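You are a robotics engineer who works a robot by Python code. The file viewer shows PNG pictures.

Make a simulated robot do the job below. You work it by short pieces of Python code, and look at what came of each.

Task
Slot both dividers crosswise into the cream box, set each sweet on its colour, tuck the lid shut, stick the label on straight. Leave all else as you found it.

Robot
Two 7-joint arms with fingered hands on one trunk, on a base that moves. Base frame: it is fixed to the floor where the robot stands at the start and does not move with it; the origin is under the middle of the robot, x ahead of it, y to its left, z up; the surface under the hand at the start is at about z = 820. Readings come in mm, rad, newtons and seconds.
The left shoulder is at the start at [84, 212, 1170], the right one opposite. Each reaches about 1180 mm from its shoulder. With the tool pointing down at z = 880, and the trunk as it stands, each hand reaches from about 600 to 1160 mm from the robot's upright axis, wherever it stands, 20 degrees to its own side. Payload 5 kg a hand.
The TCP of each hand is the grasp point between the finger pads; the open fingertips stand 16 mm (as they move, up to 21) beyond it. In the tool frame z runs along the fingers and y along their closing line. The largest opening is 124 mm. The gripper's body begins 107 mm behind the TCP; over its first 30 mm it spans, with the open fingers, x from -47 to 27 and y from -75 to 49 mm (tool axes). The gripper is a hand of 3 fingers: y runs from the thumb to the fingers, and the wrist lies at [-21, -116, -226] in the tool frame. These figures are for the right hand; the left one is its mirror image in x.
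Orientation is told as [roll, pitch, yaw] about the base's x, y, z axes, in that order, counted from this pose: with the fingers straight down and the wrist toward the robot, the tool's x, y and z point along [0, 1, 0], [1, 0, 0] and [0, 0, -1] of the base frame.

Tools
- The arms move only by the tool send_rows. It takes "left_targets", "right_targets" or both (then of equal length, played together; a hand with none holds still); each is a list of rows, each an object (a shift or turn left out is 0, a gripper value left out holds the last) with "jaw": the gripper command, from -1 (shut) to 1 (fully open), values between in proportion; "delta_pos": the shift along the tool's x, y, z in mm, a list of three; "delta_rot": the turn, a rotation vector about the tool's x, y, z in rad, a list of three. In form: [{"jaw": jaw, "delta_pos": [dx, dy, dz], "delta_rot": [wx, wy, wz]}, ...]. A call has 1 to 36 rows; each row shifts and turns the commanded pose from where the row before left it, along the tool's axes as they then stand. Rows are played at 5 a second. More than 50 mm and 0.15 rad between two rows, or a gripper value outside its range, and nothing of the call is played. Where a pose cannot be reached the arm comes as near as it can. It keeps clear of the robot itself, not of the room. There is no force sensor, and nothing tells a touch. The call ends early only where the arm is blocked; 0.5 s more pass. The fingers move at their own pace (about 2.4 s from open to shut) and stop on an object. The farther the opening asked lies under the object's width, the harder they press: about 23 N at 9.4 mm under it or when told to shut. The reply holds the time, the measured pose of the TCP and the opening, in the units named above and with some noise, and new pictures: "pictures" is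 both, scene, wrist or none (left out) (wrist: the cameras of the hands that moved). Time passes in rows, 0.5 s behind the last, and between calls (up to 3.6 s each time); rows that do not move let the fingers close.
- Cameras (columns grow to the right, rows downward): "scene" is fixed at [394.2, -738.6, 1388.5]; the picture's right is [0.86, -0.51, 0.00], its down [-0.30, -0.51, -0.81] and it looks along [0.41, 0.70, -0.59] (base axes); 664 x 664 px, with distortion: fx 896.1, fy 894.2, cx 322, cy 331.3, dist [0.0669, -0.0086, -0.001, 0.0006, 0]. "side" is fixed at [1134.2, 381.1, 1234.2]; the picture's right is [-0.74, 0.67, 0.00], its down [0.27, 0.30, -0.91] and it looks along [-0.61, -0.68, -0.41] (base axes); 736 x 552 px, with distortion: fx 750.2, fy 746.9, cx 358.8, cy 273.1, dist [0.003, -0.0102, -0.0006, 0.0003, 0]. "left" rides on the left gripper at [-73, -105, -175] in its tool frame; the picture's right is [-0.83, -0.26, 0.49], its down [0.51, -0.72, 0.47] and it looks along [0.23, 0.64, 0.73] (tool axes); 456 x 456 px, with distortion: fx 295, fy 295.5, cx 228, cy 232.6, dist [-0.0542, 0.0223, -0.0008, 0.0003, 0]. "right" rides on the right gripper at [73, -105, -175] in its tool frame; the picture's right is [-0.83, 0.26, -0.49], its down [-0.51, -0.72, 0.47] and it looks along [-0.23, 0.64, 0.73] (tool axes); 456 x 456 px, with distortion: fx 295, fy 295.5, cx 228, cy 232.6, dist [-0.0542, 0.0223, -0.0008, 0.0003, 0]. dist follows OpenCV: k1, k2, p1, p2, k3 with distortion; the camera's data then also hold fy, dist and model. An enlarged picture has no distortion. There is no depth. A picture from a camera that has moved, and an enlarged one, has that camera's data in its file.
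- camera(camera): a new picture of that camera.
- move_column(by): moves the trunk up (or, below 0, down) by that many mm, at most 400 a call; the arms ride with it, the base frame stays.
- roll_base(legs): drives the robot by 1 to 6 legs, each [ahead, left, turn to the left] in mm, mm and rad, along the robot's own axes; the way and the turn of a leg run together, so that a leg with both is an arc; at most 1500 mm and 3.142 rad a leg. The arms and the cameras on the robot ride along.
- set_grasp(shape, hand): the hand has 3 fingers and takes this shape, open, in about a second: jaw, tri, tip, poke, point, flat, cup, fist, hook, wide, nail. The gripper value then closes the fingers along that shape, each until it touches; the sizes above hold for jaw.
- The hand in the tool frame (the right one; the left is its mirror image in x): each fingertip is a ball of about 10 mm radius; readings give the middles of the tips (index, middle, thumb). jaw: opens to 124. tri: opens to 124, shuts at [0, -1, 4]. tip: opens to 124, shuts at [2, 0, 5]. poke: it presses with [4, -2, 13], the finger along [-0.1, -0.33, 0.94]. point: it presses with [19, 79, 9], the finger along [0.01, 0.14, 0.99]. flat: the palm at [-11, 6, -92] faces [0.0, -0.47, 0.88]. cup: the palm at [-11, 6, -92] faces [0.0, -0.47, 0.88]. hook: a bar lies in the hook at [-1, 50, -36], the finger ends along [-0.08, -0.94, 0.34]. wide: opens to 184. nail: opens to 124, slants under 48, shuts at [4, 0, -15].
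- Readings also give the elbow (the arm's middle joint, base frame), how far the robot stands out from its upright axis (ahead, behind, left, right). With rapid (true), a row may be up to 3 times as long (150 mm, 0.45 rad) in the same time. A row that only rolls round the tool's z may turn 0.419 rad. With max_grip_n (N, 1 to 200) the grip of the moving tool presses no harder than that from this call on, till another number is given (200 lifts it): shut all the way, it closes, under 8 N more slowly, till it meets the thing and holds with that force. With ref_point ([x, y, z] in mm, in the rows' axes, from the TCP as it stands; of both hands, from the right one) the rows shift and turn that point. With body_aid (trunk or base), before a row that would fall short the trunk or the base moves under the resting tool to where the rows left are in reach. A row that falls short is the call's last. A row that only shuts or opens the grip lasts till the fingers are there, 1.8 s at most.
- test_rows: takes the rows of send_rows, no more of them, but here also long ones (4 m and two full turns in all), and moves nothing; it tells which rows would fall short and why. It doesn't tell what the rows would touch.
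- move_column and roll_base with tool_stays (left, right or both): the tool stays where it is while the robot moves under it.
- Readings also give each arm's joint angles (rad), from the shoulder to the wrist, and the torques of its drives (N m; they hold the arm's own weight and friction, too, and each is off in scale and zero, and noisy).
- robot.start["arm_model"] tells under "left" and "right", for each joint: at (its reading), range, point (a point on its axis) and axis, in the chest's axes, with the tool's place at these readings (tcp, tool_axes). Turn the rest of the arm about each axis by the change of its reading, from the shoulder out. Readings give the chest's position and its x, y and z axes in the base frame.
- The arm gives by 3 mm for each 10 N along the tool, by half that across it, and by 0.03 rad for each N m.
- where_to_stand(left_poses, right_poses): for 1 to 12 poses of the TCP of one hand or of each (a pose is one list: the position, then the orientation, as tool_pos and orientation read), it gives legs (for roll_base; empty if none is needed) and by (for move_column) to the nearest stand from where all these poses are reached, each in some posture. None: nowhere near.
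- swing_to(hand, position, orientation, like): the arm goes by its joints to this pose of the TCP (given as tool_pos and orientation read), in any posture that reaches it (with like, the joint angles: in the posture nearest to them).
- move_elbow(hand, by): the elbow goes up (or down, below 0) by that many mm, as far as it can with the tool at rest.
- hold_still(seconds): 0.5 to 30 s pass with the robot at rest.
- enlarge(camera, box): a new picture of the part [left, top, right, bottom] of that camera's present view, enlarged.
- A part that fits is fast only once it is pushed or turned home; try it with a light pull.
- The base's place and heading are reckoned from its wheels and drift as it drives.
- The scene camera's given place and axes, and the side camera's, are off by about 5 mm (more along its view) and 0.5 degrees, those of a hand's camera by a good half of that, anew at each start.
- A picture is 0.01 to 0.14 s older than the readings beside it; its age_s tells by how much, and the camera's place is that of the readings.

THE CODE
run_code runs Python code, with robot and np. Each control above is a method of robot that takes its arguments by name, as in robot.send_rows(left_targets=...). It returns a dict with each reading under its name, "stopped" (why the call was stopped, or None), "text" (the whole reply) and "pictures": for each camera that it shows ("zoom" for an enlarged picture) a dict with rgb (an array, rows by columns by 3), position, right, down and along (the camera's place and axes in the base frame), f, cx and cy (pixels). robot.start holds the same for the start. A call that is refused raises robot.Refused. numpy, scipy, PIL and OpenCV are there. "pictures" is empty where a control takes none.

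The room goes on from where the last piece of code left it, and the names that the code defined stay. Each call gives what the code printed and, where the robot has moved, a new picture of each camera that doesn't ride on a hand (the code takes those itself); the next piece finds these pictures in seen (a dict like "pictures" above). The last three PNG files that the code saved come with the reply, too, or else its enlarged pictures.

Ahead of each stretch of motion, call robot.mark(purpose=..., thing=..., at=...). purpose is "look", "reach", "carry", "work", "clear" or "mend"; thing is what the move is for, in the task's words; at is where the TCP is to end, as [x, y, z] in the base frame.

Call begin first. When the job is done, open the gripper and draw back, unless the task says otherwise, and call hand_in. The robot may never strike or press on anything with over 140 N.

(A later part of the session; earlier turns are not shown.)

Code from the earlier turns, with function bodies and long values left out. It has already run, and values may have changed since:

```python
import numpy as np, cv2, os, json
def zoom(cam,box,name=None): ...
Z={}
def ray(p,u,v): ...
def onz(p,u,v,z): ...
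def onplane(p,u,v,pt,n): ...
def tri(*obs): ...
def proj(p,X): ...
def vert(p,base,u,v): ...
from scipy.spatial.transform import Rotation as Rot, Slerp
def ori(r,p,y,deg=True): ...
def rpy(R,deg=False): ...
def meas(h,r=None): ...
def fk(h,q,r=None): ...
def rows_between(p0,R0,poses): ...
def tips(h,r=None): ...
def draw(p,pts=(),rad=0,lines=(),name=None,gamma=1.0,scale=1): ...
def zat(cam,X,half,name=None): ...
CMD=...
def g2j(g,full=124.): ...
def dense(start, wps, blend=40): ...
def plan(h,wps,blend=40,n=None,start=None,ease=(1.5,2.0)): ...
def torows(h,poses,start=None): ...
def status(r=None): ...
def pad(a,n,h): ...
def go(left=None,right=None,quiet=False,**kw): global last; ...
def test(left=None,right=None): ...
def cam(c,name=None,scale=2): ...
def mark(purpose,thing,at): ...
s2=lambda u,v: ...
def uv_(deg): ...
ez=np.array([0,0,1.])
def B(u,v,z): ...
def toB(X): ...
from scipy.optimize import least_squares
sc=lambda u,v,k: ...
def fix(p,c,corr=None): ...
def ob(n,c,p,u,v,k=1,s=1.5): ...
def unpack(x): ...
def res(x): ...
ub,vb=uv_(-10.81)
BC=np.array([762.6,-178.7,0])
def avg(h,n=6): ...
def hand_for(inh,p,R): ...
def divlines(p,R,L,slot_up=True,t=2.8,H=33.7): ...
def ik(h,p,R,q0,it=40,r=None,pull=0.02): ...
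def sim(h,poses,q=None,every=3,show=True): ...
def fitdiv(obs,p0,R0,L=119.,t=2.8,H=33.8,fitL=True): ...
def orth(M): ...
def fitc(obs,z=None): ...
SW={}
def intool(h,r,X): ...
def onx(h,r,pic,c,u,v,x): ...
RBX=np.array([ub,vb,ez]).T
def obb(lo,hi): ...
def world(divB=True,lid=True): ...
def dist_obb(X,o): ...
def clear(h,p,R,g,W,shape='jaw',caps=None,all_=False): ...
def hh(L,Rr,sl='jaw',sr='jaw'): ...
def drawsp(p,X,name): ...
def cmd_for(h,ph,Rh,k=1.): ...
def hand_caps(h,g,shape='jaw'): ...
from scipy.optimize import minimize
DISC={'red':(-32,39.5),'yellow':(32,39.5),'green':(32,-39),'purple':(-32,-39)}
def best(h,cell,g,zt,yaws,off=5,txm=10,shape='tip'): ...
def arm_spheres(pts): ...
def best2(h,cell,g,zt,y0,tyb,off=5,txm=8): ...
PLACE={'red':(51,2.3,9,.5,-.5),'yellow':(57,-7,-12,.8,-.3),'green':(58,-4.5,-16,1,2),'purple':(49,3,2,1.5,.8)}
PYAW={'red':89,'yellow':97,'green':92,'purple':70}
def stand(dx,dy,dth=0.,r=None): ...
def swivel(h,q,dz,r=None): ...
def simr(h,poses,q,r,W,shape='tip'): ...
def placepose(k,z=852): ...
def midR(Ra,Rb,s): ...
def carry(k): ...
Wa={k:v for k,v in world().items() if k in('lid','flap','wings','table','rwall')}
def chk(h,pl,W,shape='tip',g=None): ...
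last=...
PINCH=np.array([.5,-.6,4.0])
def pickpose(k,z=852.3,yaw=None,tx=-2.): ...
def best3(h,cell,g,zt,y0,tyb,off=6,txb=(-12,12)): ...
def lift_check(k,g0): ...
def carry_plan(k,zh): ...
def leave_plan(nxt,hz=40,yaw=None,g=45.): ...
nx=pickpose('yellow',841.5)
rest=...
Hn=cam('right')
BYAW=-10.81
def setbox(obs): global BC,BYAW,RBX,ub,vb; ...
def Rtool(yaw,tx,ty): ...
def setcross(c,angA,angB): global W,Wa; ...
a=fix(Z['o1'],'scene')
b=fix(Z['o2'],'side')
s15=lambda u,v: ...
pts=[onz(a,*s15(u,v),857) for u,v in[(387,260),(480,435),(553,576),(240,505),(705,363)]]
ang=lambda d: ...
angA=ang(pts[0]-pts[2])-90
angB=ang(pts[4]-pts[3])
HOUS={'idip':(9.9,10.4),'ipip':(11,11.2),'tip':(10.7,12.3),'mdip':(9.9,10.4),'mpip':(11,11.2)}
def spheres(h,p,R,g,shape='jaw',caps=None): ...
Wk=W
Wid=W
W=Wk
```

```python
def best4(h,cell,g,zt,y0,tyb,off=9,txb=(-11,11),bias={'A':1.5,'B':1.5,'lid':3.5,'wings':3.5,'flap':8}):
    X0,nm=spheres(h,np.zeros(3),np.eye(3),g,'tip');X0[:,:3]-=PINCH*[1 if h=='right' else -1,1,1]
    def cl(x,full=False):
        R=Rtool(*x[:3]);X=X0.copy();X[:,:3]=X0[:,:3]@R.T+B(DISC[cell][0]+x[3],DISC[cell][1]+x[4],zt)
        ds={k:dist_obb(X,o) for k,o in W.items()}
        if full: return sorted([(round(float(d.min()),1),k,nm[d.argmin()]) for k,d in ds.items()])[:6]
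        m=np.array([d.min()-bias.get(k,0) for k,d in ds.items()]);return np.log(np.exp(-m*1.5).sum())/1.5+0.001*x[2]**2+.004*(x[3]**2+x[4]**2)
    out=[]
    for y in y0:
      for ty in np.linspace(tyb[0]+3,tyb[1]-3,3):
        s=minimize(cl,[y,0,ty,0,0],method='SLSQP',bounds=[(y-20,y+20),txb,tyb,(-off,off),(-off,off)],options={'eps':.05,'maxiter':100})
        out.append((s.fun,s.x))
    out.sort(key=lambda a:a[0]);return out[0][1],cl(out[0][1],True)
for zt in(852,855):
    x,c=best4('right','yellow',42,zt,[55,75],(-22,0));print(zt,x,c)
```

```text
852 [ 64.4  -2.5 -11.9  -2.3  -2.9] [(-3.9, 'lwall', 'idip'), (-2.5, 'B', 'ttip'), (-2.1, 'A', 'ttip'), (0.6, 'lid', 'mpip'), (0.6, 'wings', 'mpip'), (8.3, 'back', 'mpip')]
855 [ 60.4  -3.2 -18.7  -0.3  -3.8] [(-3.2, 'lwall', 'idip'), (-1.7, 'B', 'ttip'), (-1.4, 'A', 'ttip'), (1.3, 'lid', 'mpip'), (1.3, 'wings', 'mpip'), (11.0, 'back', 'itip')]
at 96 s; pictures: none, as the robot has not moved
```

```python
PINCH=np.array([.3,-1.2,4.1])
PLACE['yellow']=(62.5,-3,-11,-1.5,-3.3)
p,R=pickpose('yellow',841.5,yaw=100.4);pc,Rc=cmd_for('right',p,R,.7)
pl=plan('right',[(pc+[0,0,20],Rc,55,14),(pc,None,54,11)],blend=5,ease=(1,2))
mark('reach','yellow sweet',pc)
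go(right=pl+[(pc,Rc,0.)]*2,quiet=True);g0=last['right_finger_gap'];print(g0,tips('right')[[0,2]],SW['yellow'])
PLACE['yellow']=(62.5,-3,-14,-1.5,-3.3)
if 35<g0<43 and lift_check('yellow',g0):
    p,R=CMD['right'][0],CMD['right'][1];p2,R2=placepose('yellow',884);p2=p2+1.5*R2[:,1]*[1,1,0]-2*ub
    pl=plan('right',[(np.r_[p[:2],922],R,0,25),(B(170,-200,938),midR(R,R2,.25),0,42),(B(0,-205,940),midR(R,R2,.8),0,42),(np.r_[p2[:2],934]-14*ub,R2,0,36),(p2,R2,0,16)],blend=[30,50,50,20])
    chk('right',pl,{**Wa,**W},g=40);r=test(right=pl)
    ok=min(clear('right',x[0],x[1],40,{**Wa,**W},'tip')[0] for x in pl)>0
    if ok and 'every row is in reach' in r['text']:
        go(right=pl);print([toB(x) for x in tips('right')])
        Z['n3']=zoom('side',[195,250,375,385],'a.png')
        Z['n5']=zoom('right',[100,170,360,430]);draw(Z['n5'],name='c.png',scale=2,gamma=.7)
```

```text
40.2 [[ 958.9 -182.7  841.8]
 [ 960.1 -240.8  842.1]] [ 958.2 -212.6  843.5]
gap 40.2 [[ 957.3 -185.1  861. ]
 [ 958.5 -243.2  861.3]]
hand [36, 50, 58, 78, 71, 68, 42, 33, 32, 24, 34, 33, 30, 27, 24, 22, 19, 16, 11, 6, 3, 2] (1.6, 'lid', 'mpip') arm (71, 'wings', 0) ik err 0.0 margin 0.16 elbow [ 566. -644. 1038.]
22 rows: every row is in reach
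right fingertips at the last pose, as now bent (base frame): [[810.0, -123.0, 885.0], [785.0, -148.0, 961.0], [774.0, -170.0, 884.0]]
left pos [730.7  46.8 975.8] rpy [-15.    0.  -64.8] err [-0.7  0.6 -1.4] [0. 0. 0.] gap 49.8 elbow [474.3, 443.4, 960.2] 
   q [1.339, 0.86, -0.497, 2.053, 1.663, -1.55, -0.099] tau [29.65, 14.24, 11.67, 2.57, 0.78, 1.56, -0.17] 
   tips [[-9.1, 34.3, 5.4], [16.5, 33.6, 5.3], [0.1, -35.4, 3.1]]
right pos [ 794.2 -146.6  889.4] rpy [-14.1  -3.3  52.3] err [ 0.5 -2.4  1.3] [ 0.2 -0.3  0.3] gap 40.2 elbow [562.3, -645.6, 1040.5] 
   q [1.735, 0.787, -1.278, 2.208, 0.843, -1.199, 0.431] tau [23.47, 3.44, 16.53, 5.16, -0.67, 0.88, 0.07] 
   tips [[1.5, 27.7, 4.8], [-12.9, -2.5, -70.5], [-0.6, -30.3, 2.8]]
t 104.9 chest [208.0, -120.6, 1179.4] base [136.8, -123.8, 0.005] stopped None
[array([ 42.1,  61.6, 886. ]), array([ 22.8,  32.7, 960.7]), array([ 17.6,   9. , 885.1])]
at 105 s; pictures: scene, side, a.png, c.png
```

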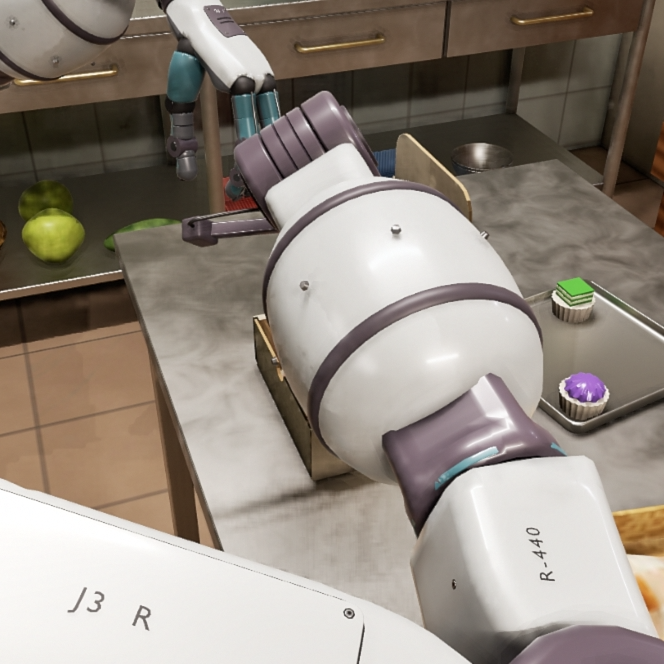

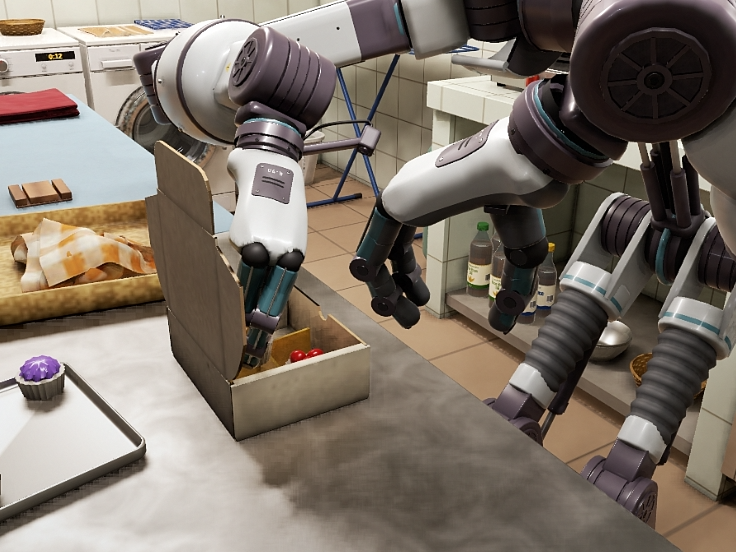

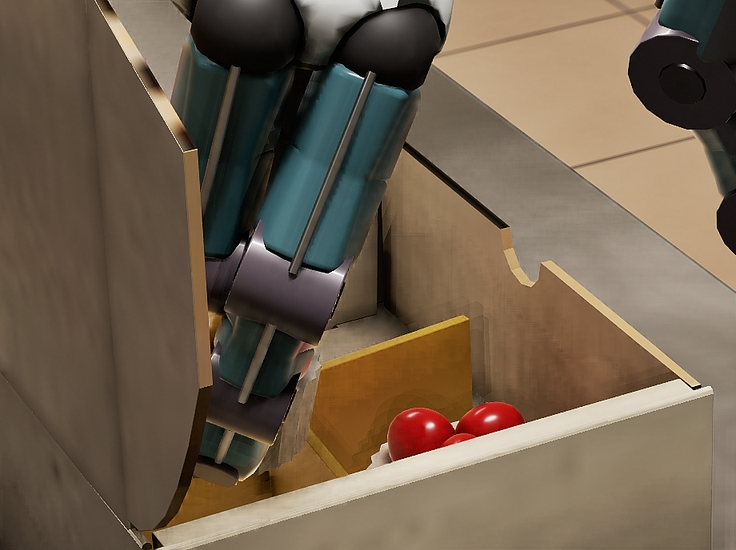

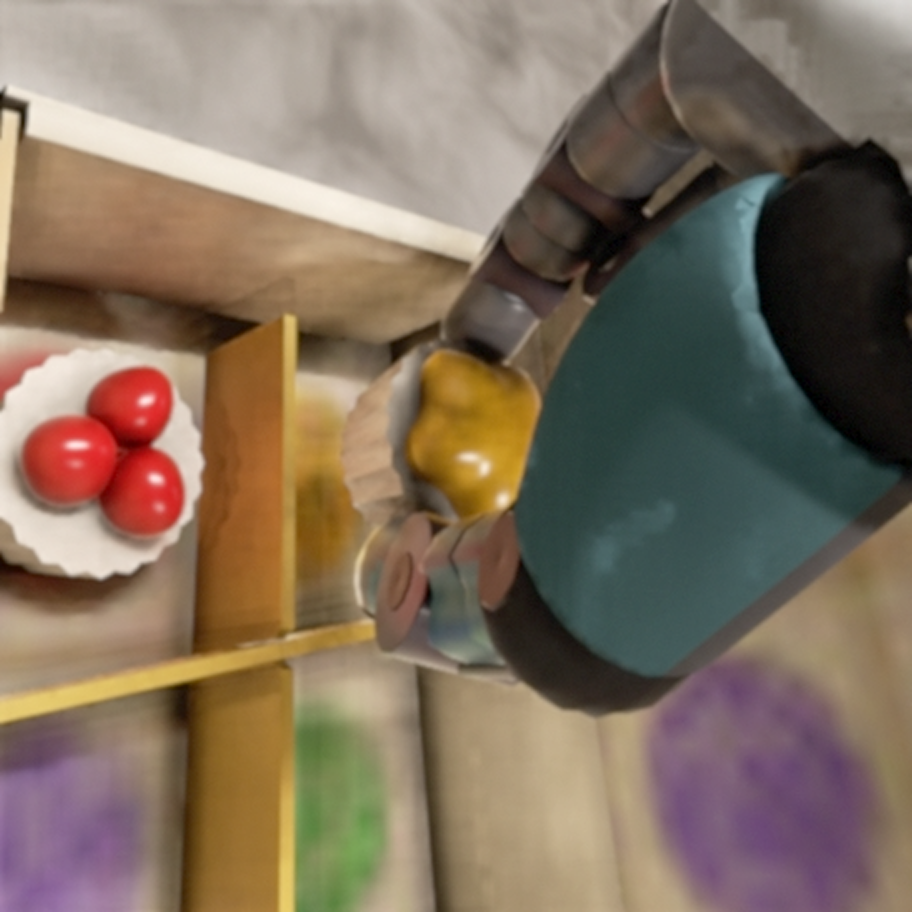

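```python
def cuplines(c,R=np.eye(3)):
    ls=[]
    for r_,z in((23,0),(19.5,-20)):
        P_=[c+R@[r_*np.cos(a),r_*np.sin(a),z] for a in np.linspace(0,2*np.pi,25)];ls+=list(zip(P_[:-1],P_[1:]))
    return ls
c=tips('right')[[0,2]].mean(0)+[0,0,1.6]
Z['n6']=zoom('right',[170,235,290,355]);draw(fix(Z['n6'],'right'),lines=cuplines(c),name='c.png',scale=2,gamma=.7)
Z['n7']=zoom('side',[225,315,305,375]);draw(fix(Z['n7'],'side'),lines=cuplines(c),name='a.png',gamma=.7)
```

```text
at 105 s; pictures: c.png, a.png
```

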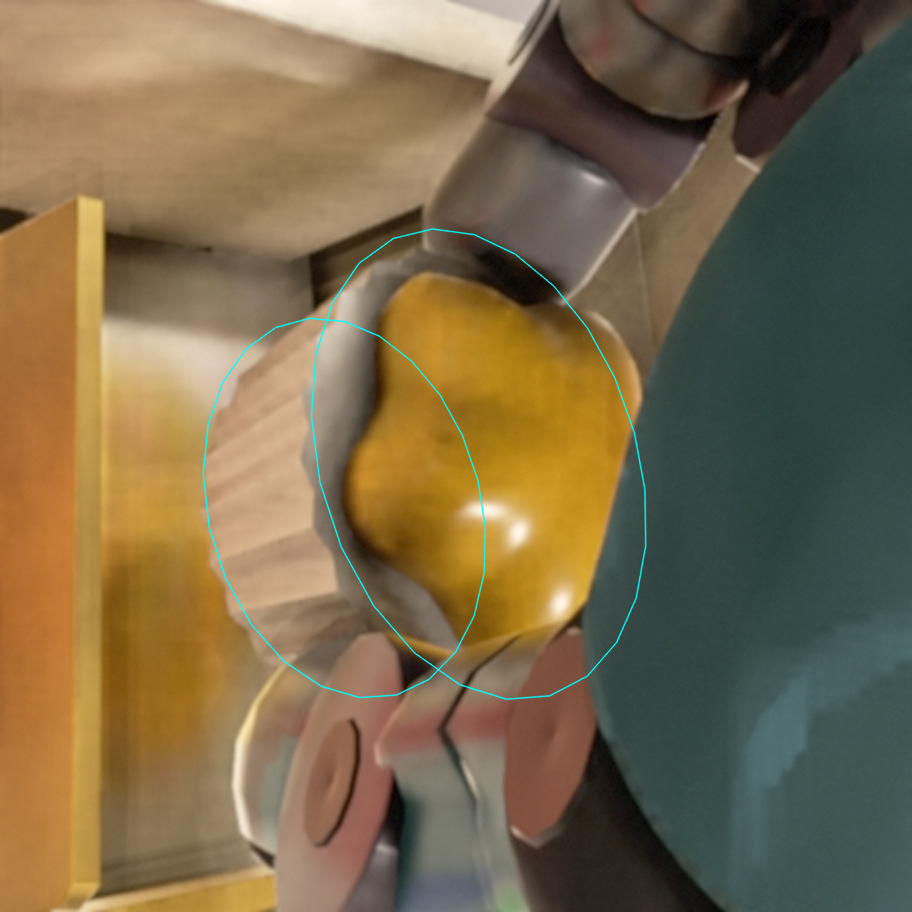

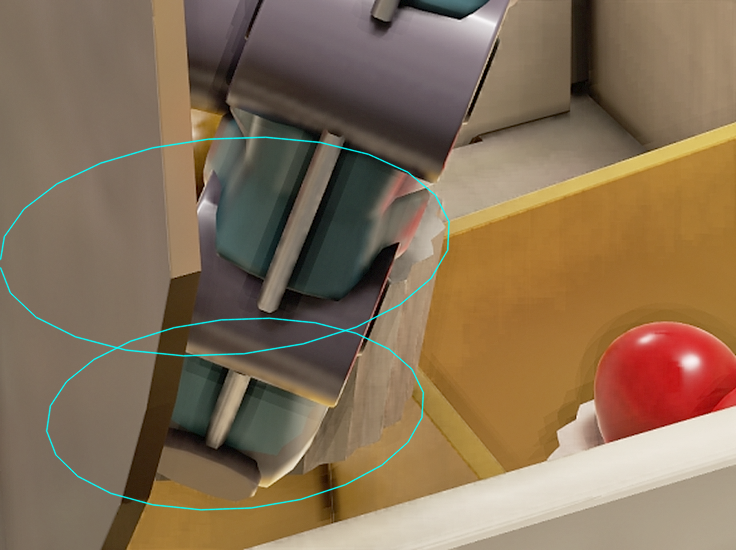

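```python
p0,R0_=CMD['right'][0].copy(),CMD['right'][1]
pc=p0+1.2*ub-0.3*vb+[0,0,-32.5]
pl=plan('right',[(p0+1.0*ub+0.5*vb+[0,0,-22],None,0,11),(pc,None,0,6)],blend=0,ease=(1,2))
mark('carry','yellow sweet',pc)
go(right=pl);print([toB(x) for x in tips('right')])
Z['n3']=zoom('side',[195,270,375,405],'a.png')
Z['n5']=zoom('right',[100,170,360,430]);draw(Z['n5'],name='c.png',scale=2,gamma=.7)
```

```text
left pos [730.4  46.7 976. ] rpy [-15.    0.  -64.8] err [-1.   0.5 -1.2] [0. 0. 0.] gap 49.8 elbow [474.3, 443.4, 960.2] 
   q [1.339, 0.86, -0.499, 2.053, 1.663, -1.55, -0.101] tau [29.39, 13.66, 12.02, 2.18, 0.8, 1.57, -0.1] 
   tips [[-9.1, 34.3, 5.4], [16.5, 33.6, 5.3], [0.1, -35.4, 3.1]]
right pos [ 793.4 -145.2  858.1] rpy [-14.   -3.3  52.3] err [-1.4 -0.5  2.5] [ 0.3 -0.2  0.3] gap 38.7 elbow [557.7, -646.6, 1024.9] 
   q [1.695, 0.789, -1.307, 2.194, 0.782, -1.157, 0.438] tau [21.65, 2.87, 15.13, 5.49, -0.23, 0.8, 0.04] 
   tips [[1.5, 27.7, 4.8], [-12.9, -2.5, -70.5], [-2.0, -31.1, 3.4]]
t 106.3 chest [207.5, -120.7, 1179.6] base [136.8, -123.8, 0.005] stopped None
[array([ 41.1,  62.8, 854.7]), array([ 21.9,  33.7, 929.4]), array([ 17.6,   8.8, 853.5])]
at 106 s; pictures: scene, side, a.png, c.png
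```

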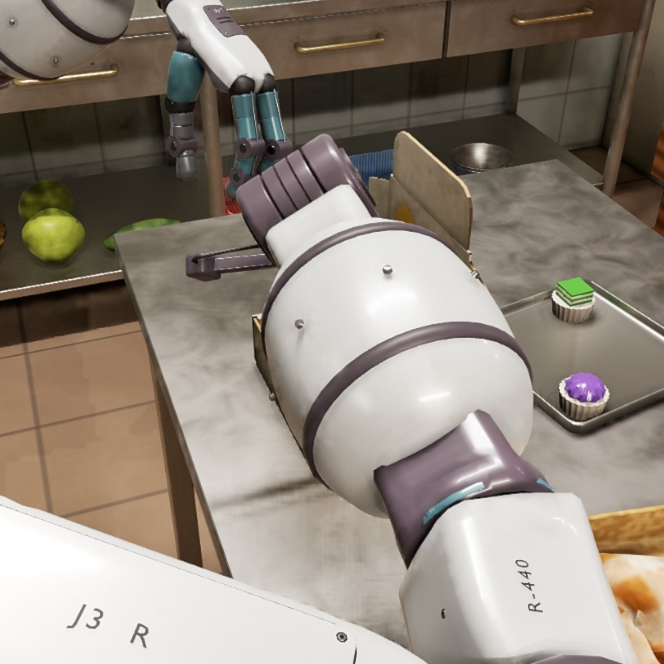

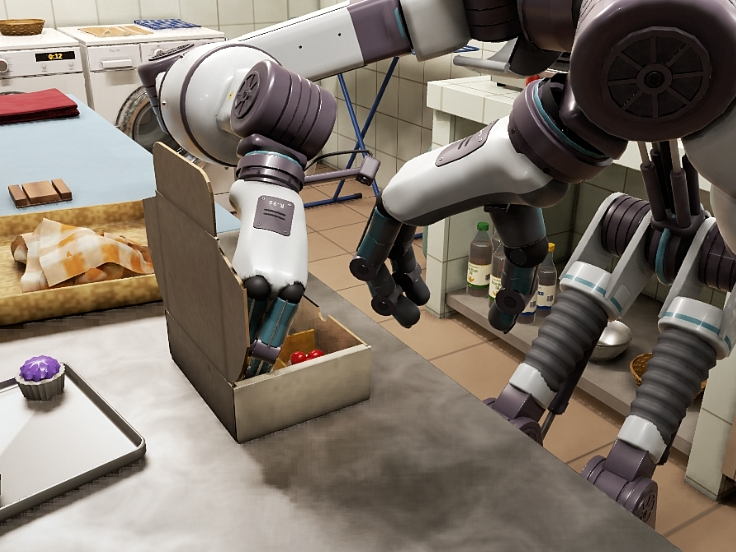

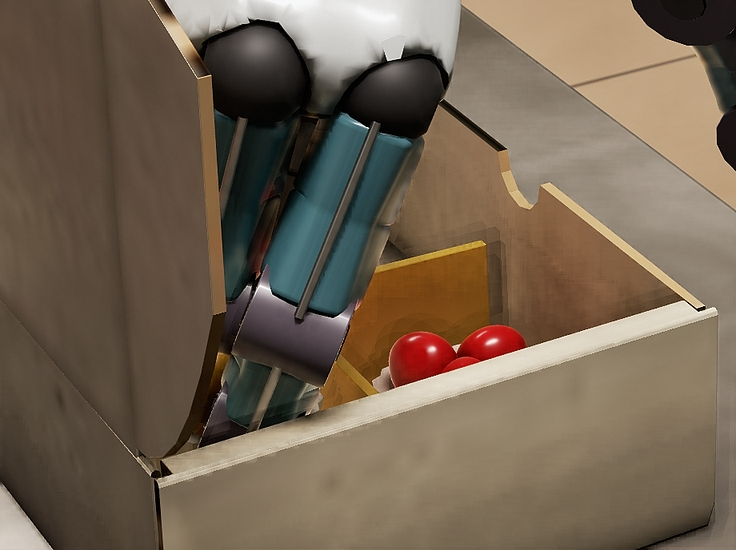

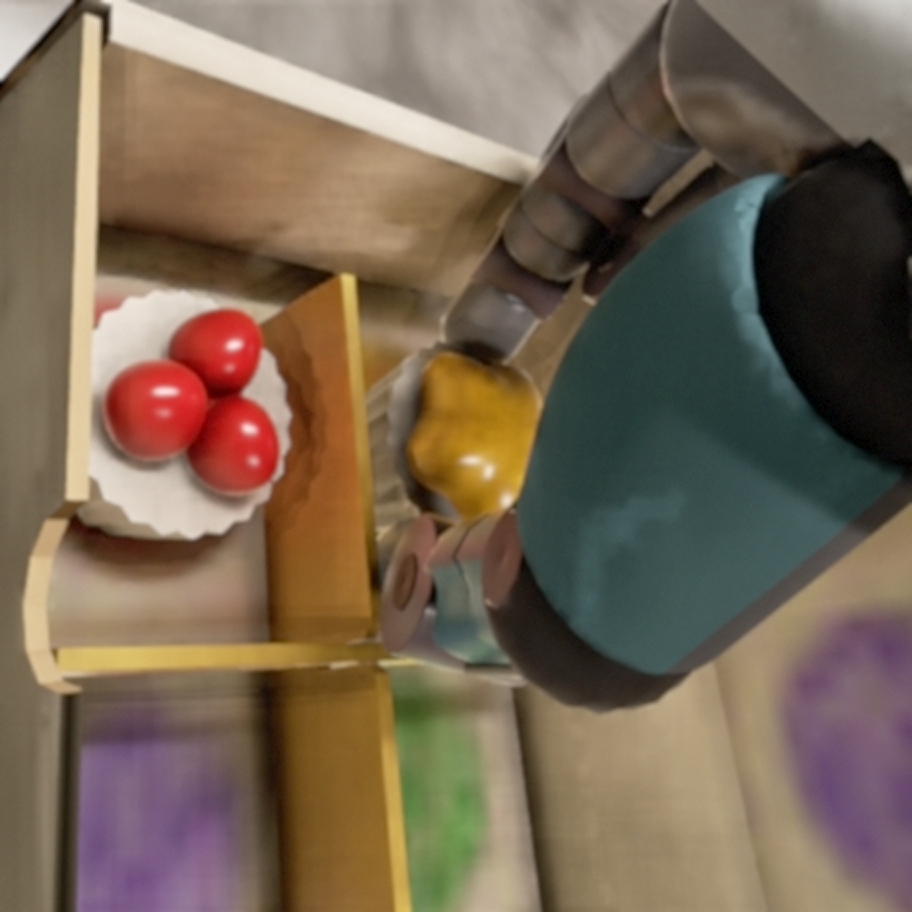

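```python
p0,R0_=CMD['right'][0].copy(),CMD['right'][1]
mark('clear','yellow sweet',p0+[0,0,74])
go(right=[(p0,R0_,45.5)]*2,quiet=True);print(last['right_finger_gap'])
Z['n5']=zoom('right',[100,170,360,430]);draw(Z['n5'],name='c.png',scale=2,gamma=.7)
PLACE['green']=(55,-4,-15,0,2);PYAW['green']=93
nx=pickpose('green',841.5)
up=plan('right',[(p0+[0,0,36]-1*ub,None,45.5,11),(p0+[0,0,74]-16*ub,None,47,26)],blend=8,ease=(1.5,0.1))
st=list(up[-1])
rest=plan('right',[(B(-2,-208,935),midR(R0_,nx[1],.2),52,45),(B(175,-200,930),midR(R0_,nx[1],.85),52,45),(nx[0]+[0,0,62],nx[1],52,40),(nx[0]+[0,0,36],None,52,22)],blend=[50,50,15],start=st,ease=(.8,2))
chk('right',up+rest,{**Wa,**W})
```

```text
42.5
hand [-6, -5, 0, 2, 8, 16, 18, 22, 25, 29, 32, 29, 28, 24, 26, 24, 39, 68, 84, 70, 66, 62, 67, 52, 46] (-6.2, 'lwall', 'idip') arm (60, 'wings', 24) ik err 0.0 margin 0.14 elbow [ 636. -557. 1064.]
at 108 s; pictures: scene, side, c.png
```

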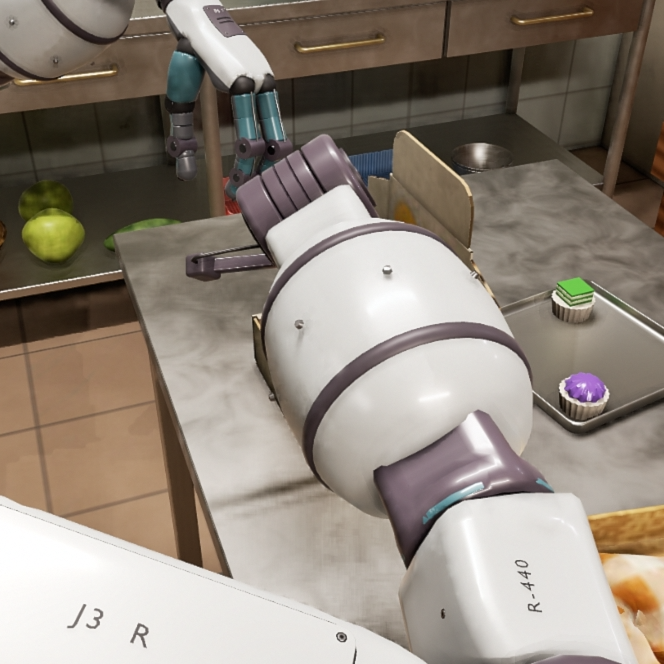

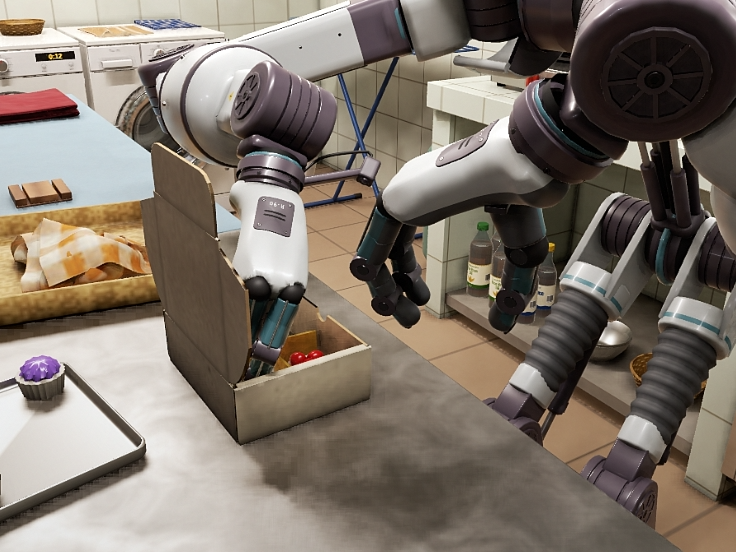

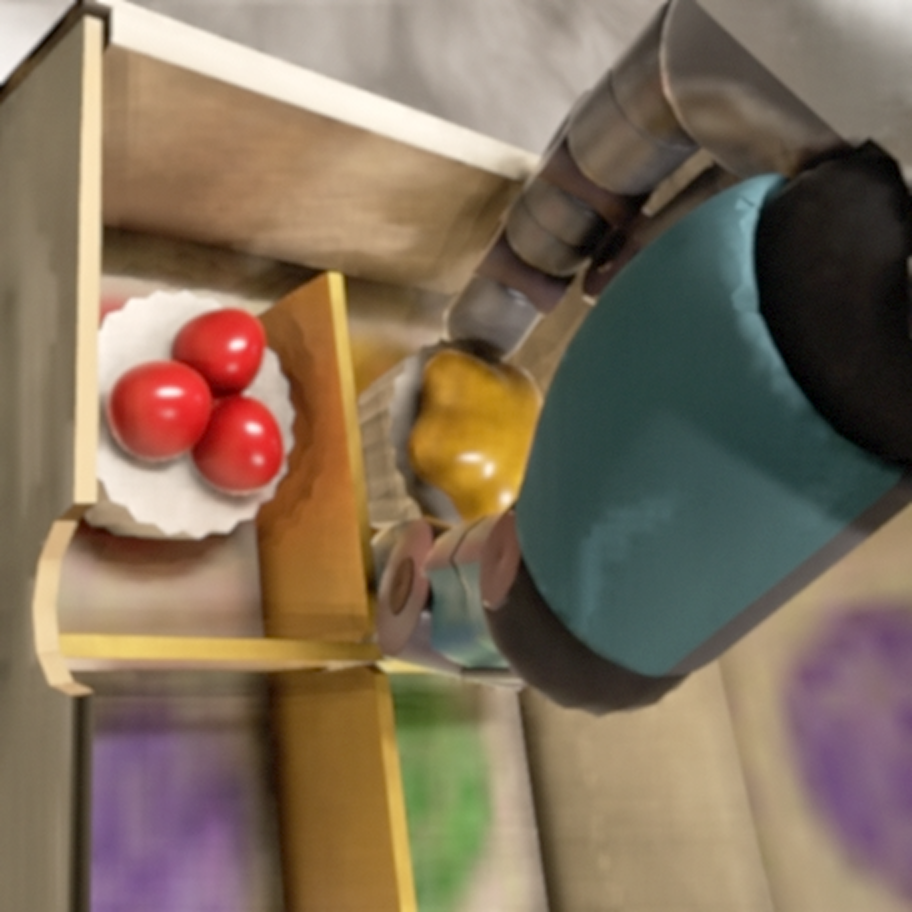

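```python
go(right=[(p0,R0_,50.)]*1,quiet=True);print(last['right_finger_gap'],last['right_fingertips'])
Z['n5']=zoom('right',[100,170,360,430]);draw(Z['n5'],name='c.png',scale=2,gamma=.7)
```

```text
47.9 [[0.4, 30.5, 4.4], [-12.9, -2.5, -70.5], [0.3, -33.1, 3.4]]
at 109 s; pictures: scene, side, c.png
```

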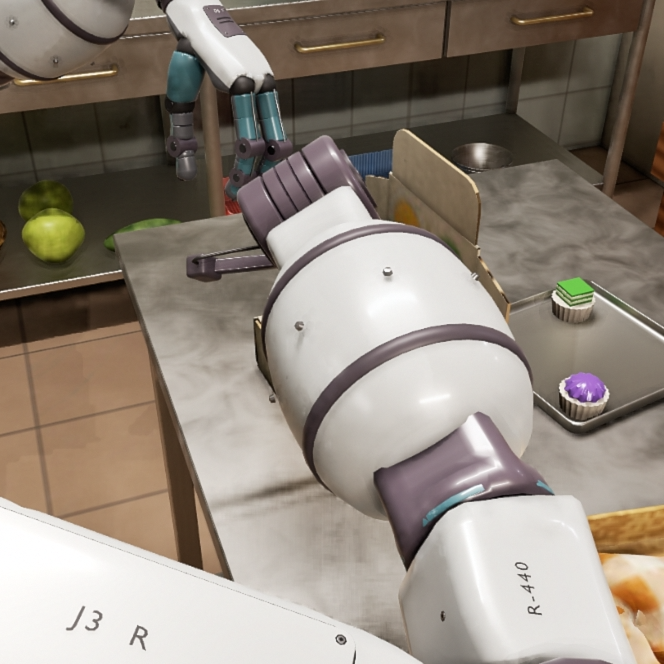

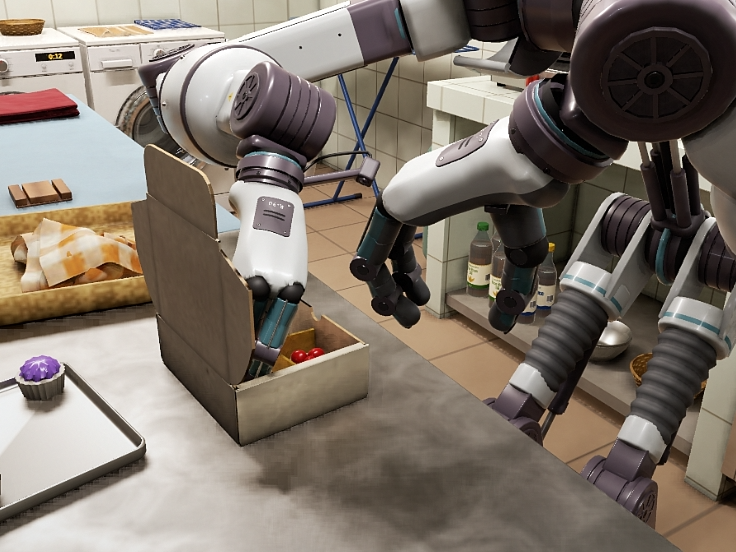

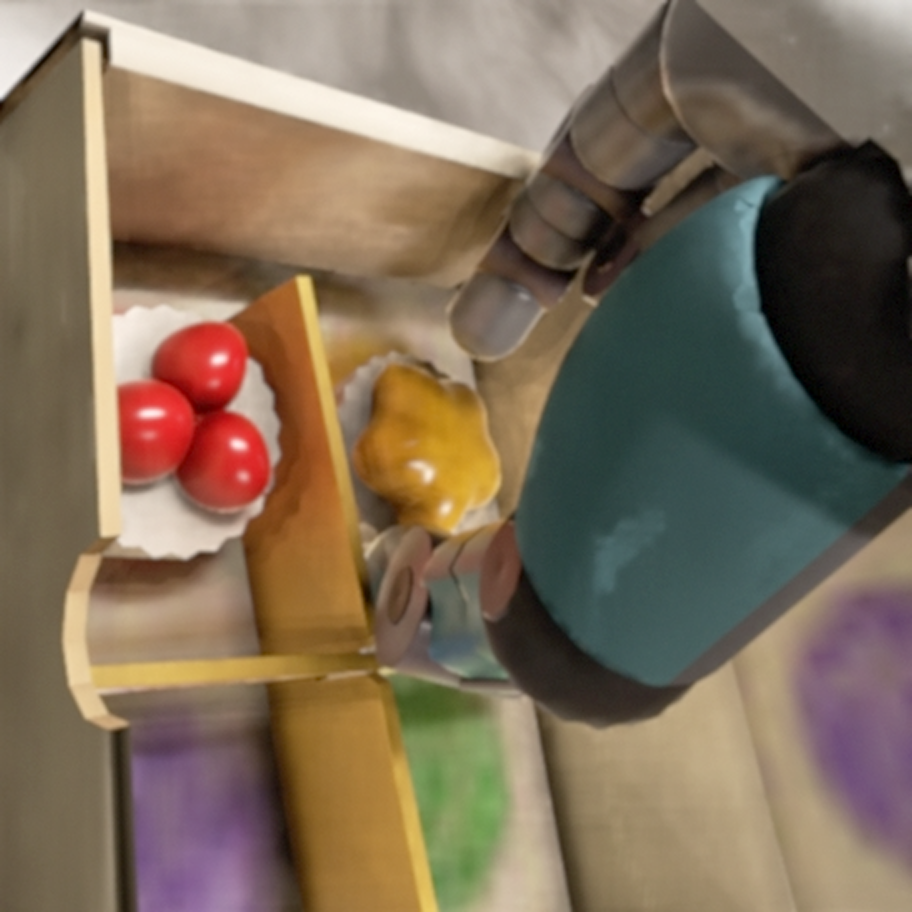

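```python
Z['o2']=zoom('side',[150,260,390,450]);draw(Z['o2'],name='b.png',scale=1.5,gamma=.8)
```

```text
at 109 s; pictures: b.png
```

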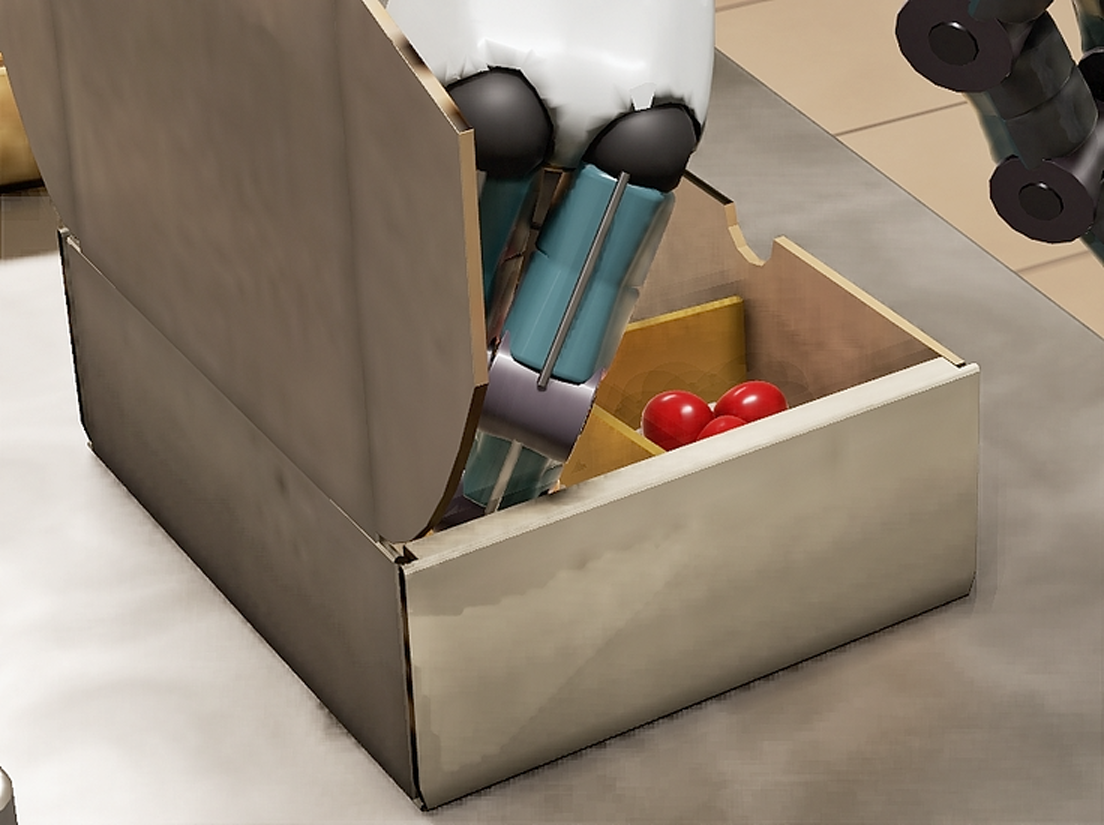

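```python
b=fix(Z['o2'],'side');old=(BC.copy(),BYAW)
setbox([('FL',b,s15(979,366)),('BL',b,s15(403,568)),('BR',b,s15(60,230))])
setcross(B(2,-4,857),BYAW,BYAW)
def Rw(yaw,tx,ty): return ori(0,0,yaw)@Rot.from_euler('YX',[ty,tx],degrees=True).as_matrix()
R=Rw(84,-2,-15);nx=(np.r_[SW['green'][:2],841.5]-R@PINCH,R)
up=plan('right',[(p0+[0,0,36]-1*ub,None,50,11),(p0+[0,0,74]-16*ub,None,50,26)],blend=8,ease=(1.5,0.1))
rest=plan('right',[(B(-8,-208,940),midR(R0_,nx[1],.2),52,45),(B(175,-205,940),midR(R0_,nx[1],.85),52,45),(nx[0]+[0,0,62],nx[1],52,40),(nx[0]+[0,0,36],None,52,22)],blend=[50,50,15],start=list(up[-1]),ease=(.8,2))
chk('right',up+rest,{**Wa,**W});r=test(right=up+rest)
if min(clear('right',*x,{**Wa,**W},'tip')[0] for x in rest)>8 and 'every row is in reach' in r['text']:
    go(right=up,quiet=True)
    mark('reach','green sweet',nx[0])
    go(right=rest)
    Z['o1']=zoom('scene',[240,275,480,505]);draw(Z['o1'],name='a.png',scale=1.5)
    Z['o2']=zoom('side',[150,260,390,450]);draw(Z['o2'],name='b.png',scale=1.5)
    Hn=cam('right');draw(fix(Hn,'right'),list(SW.values()),23,name='c.png',scale=2)
```

```text
box [ 765.2 -174.7    0. ] yaw -6.60 rms 0.4
hand [-8, -3, 3, 4, 10, 18, 21, 24, 28, 32, 37, 34, 27, 31, 34, 40, 63, 92, 80, 69, 63, 63, 52, 46] (-7.6, 'A', 'ttip') arm (58, 'wings', 23) ik err 0.0 margin 0.18 elbow [ 637. -555. 1064.]
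24 rows: every row is in reach
right fingertips at the last pose, as now bent (base frame): [[1044.0, -144.0, 880.0], [1035.0, -180.0, 954.0], [1039.0, -208.0, 879.0]]
left pos [730.9  47.2 975.5] rpy [-15.    0.  -64.8] err [-0.5  1.  -1.7] [0. 0. 0.] gap 49.8 elbow [470.5, 442.1, 962.0] 
   q [1.335, 0.86, -0.499, 2.053, 1.662, -1.548, -0.103] tau [29.58, 15.01, 12.76, 1.89, 0.74, 1.68, -0.12] 
   tips [[-9.1, 34.3, 5.4], [16.5, 33.6, 5.3], [0.1, -35.4, 3.1]]
right pos [1040.9 -173.7  879.2] rpy [-15.   -1.9  84.5] err [-1.3  0.9 -2.4] [-0.   0.1 -0.1] gap 52.3 elbow [636.4, -556.7, 1066.6] 
   q [1.843, 0.559, -1.244, 1.323, 1.63, -1.03, -0.922] tau [33.23, 2.15, 17.81, 5.95, 0.88, 1.01, 0.12] 
   tips [[-0.5, 35.8, 5.5], [-12.8, -3.9, -56.8], [-0.3, -37.1, 3.2]]
t 115.1 chest [207.7, -121.2, 1181.8] base [136.8, -123.8, 0.005] stopped None
at 115 s; pictures: scene, side, a.png, b.png, c.png
```

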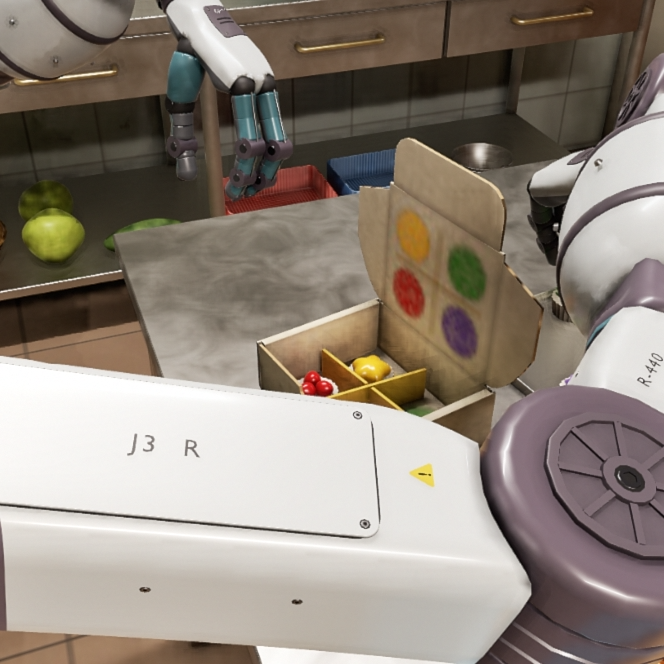

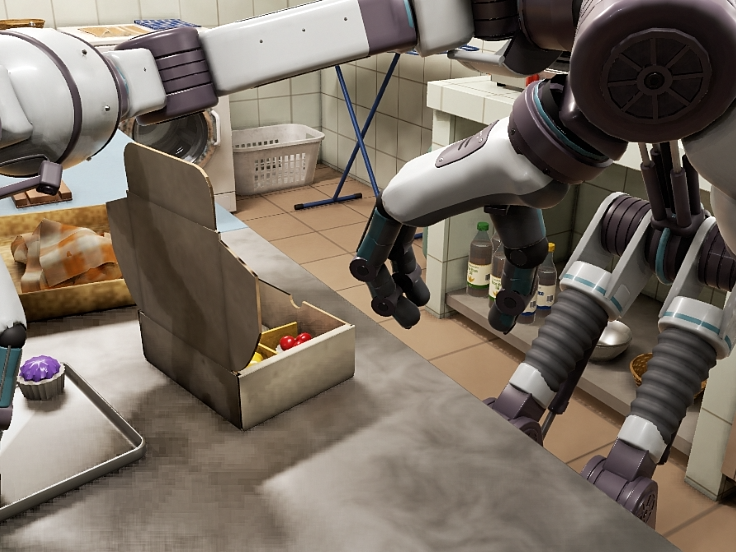

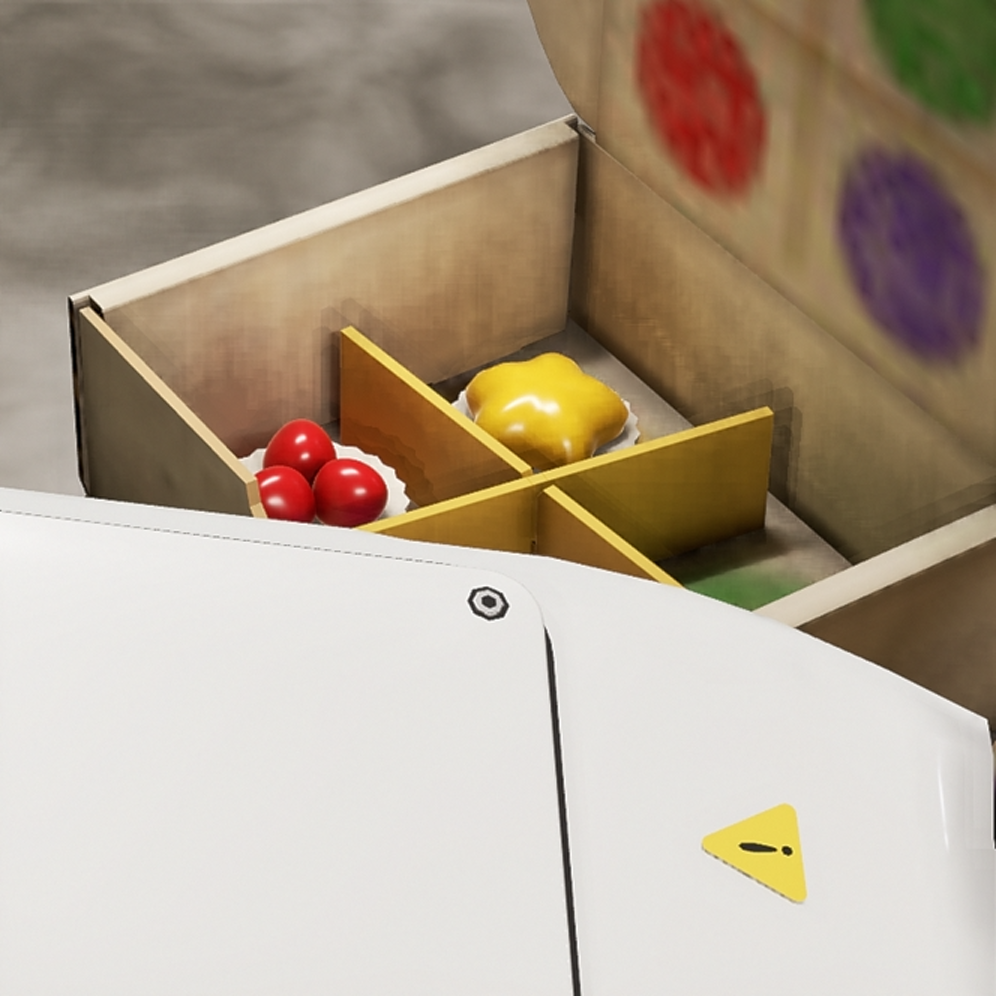

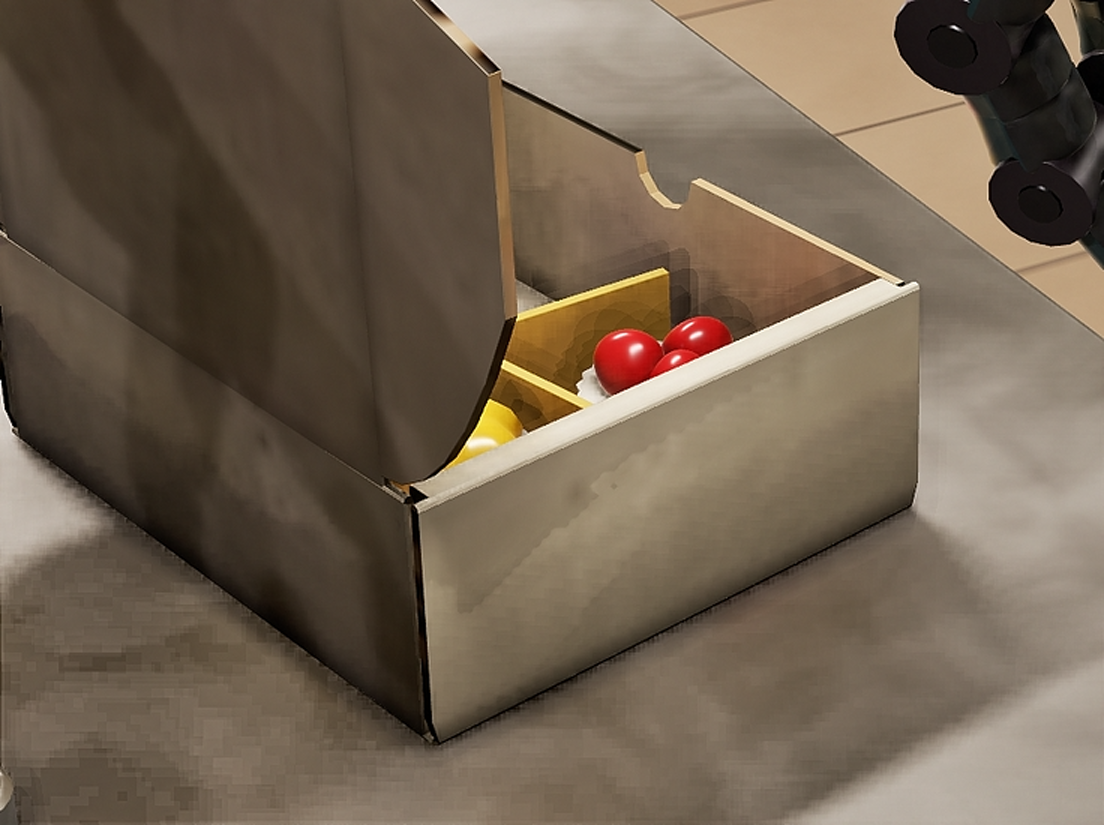

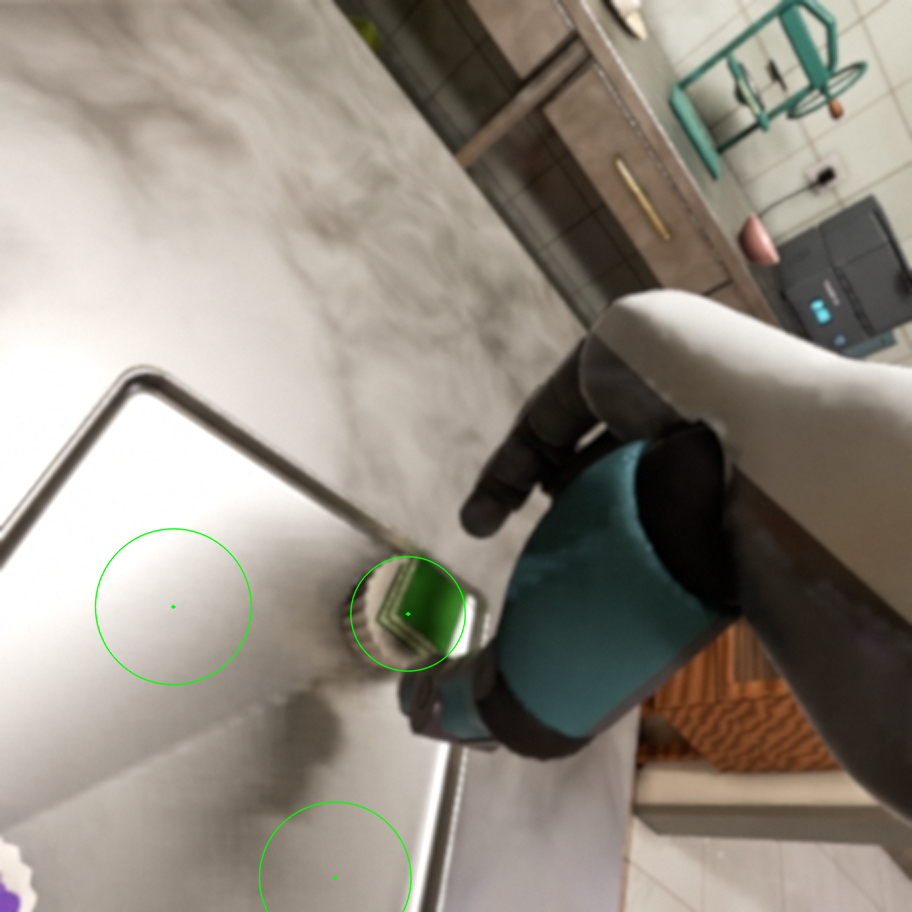

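```python
a=fix(Z['o1'],'scene');b=fix(Z['o2'],'side')
setbox([('FL',a,s15(68,298)),('BL',a,s15(574,113)),('FL',b,s15(918,286)),('BL',b,s15(416,511))])
pts=[onz(a,*s15(u,v),857) for u,v in[(346,329),(541,480),(676,586),(365,529),(771,411)]];print([toB(x) for x in pts])
angA=ang(pts[0]-pts[2])-90;angB=ang(pts[4]-pts[3]);print(angA-BYAW,angB-BYAW)
print('B front end',toB(onz(b,*s15(667,271),857)),'tri?',toB(tri((a,*s15(541,480)),(a,*s15(541,480)))[0]) if 0 else '')
setcross(pts[1],angA,angB)
print('yellow',toB(onz(a,*s15(547,398),853)),'red',toB(onz(a,*s15(311,478),851)))
print('shift from start',BC[:2]-[762.6,-178.7],BYAW+10.81)
Z['o3']=zoom('scene',[340,120,560,400],'a.png');Z['o4']=zoom('side',[90,130,310,400],'b.png')
pp,RR=meas('right');print(clear('right',pp,RR,52,Wa,'tip'),clear('right',pp-[0,0,38],RR,52,{k:v for k,v in Wa.items() if k!='table'},'tip'),min(dist_obb(arm_spheres(fk('right',last['right_joint angles'])[2]),o).min() for o in Wa.values()))
```

```text
box [ 763.2 -202.     0. ] yaw 1.54 rms 0.9
[array([ -7.1,  71. , 857. ]), array([ -0.3,   0.2, 857. ]), array([  3.7, -45.1, 857. ]), array([-42.7,   7.1, 857. ]), array([ 58.4,  -7.8, 857. ])]
5.313773462310216 -8.348081106228546
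B front end [-60.5   8.7 857. ] tri? 
yellow [ 20.9  28.  853. ] red [-39.5  34.7 851. ]
shift from start [  0.6 -23.3] 12.353041204160041
(44.1, 'table', 'ttip') (47.9, 'wings', 'cam') 40.6504738809858
at 115 s; pictures: a.png, b.png
```

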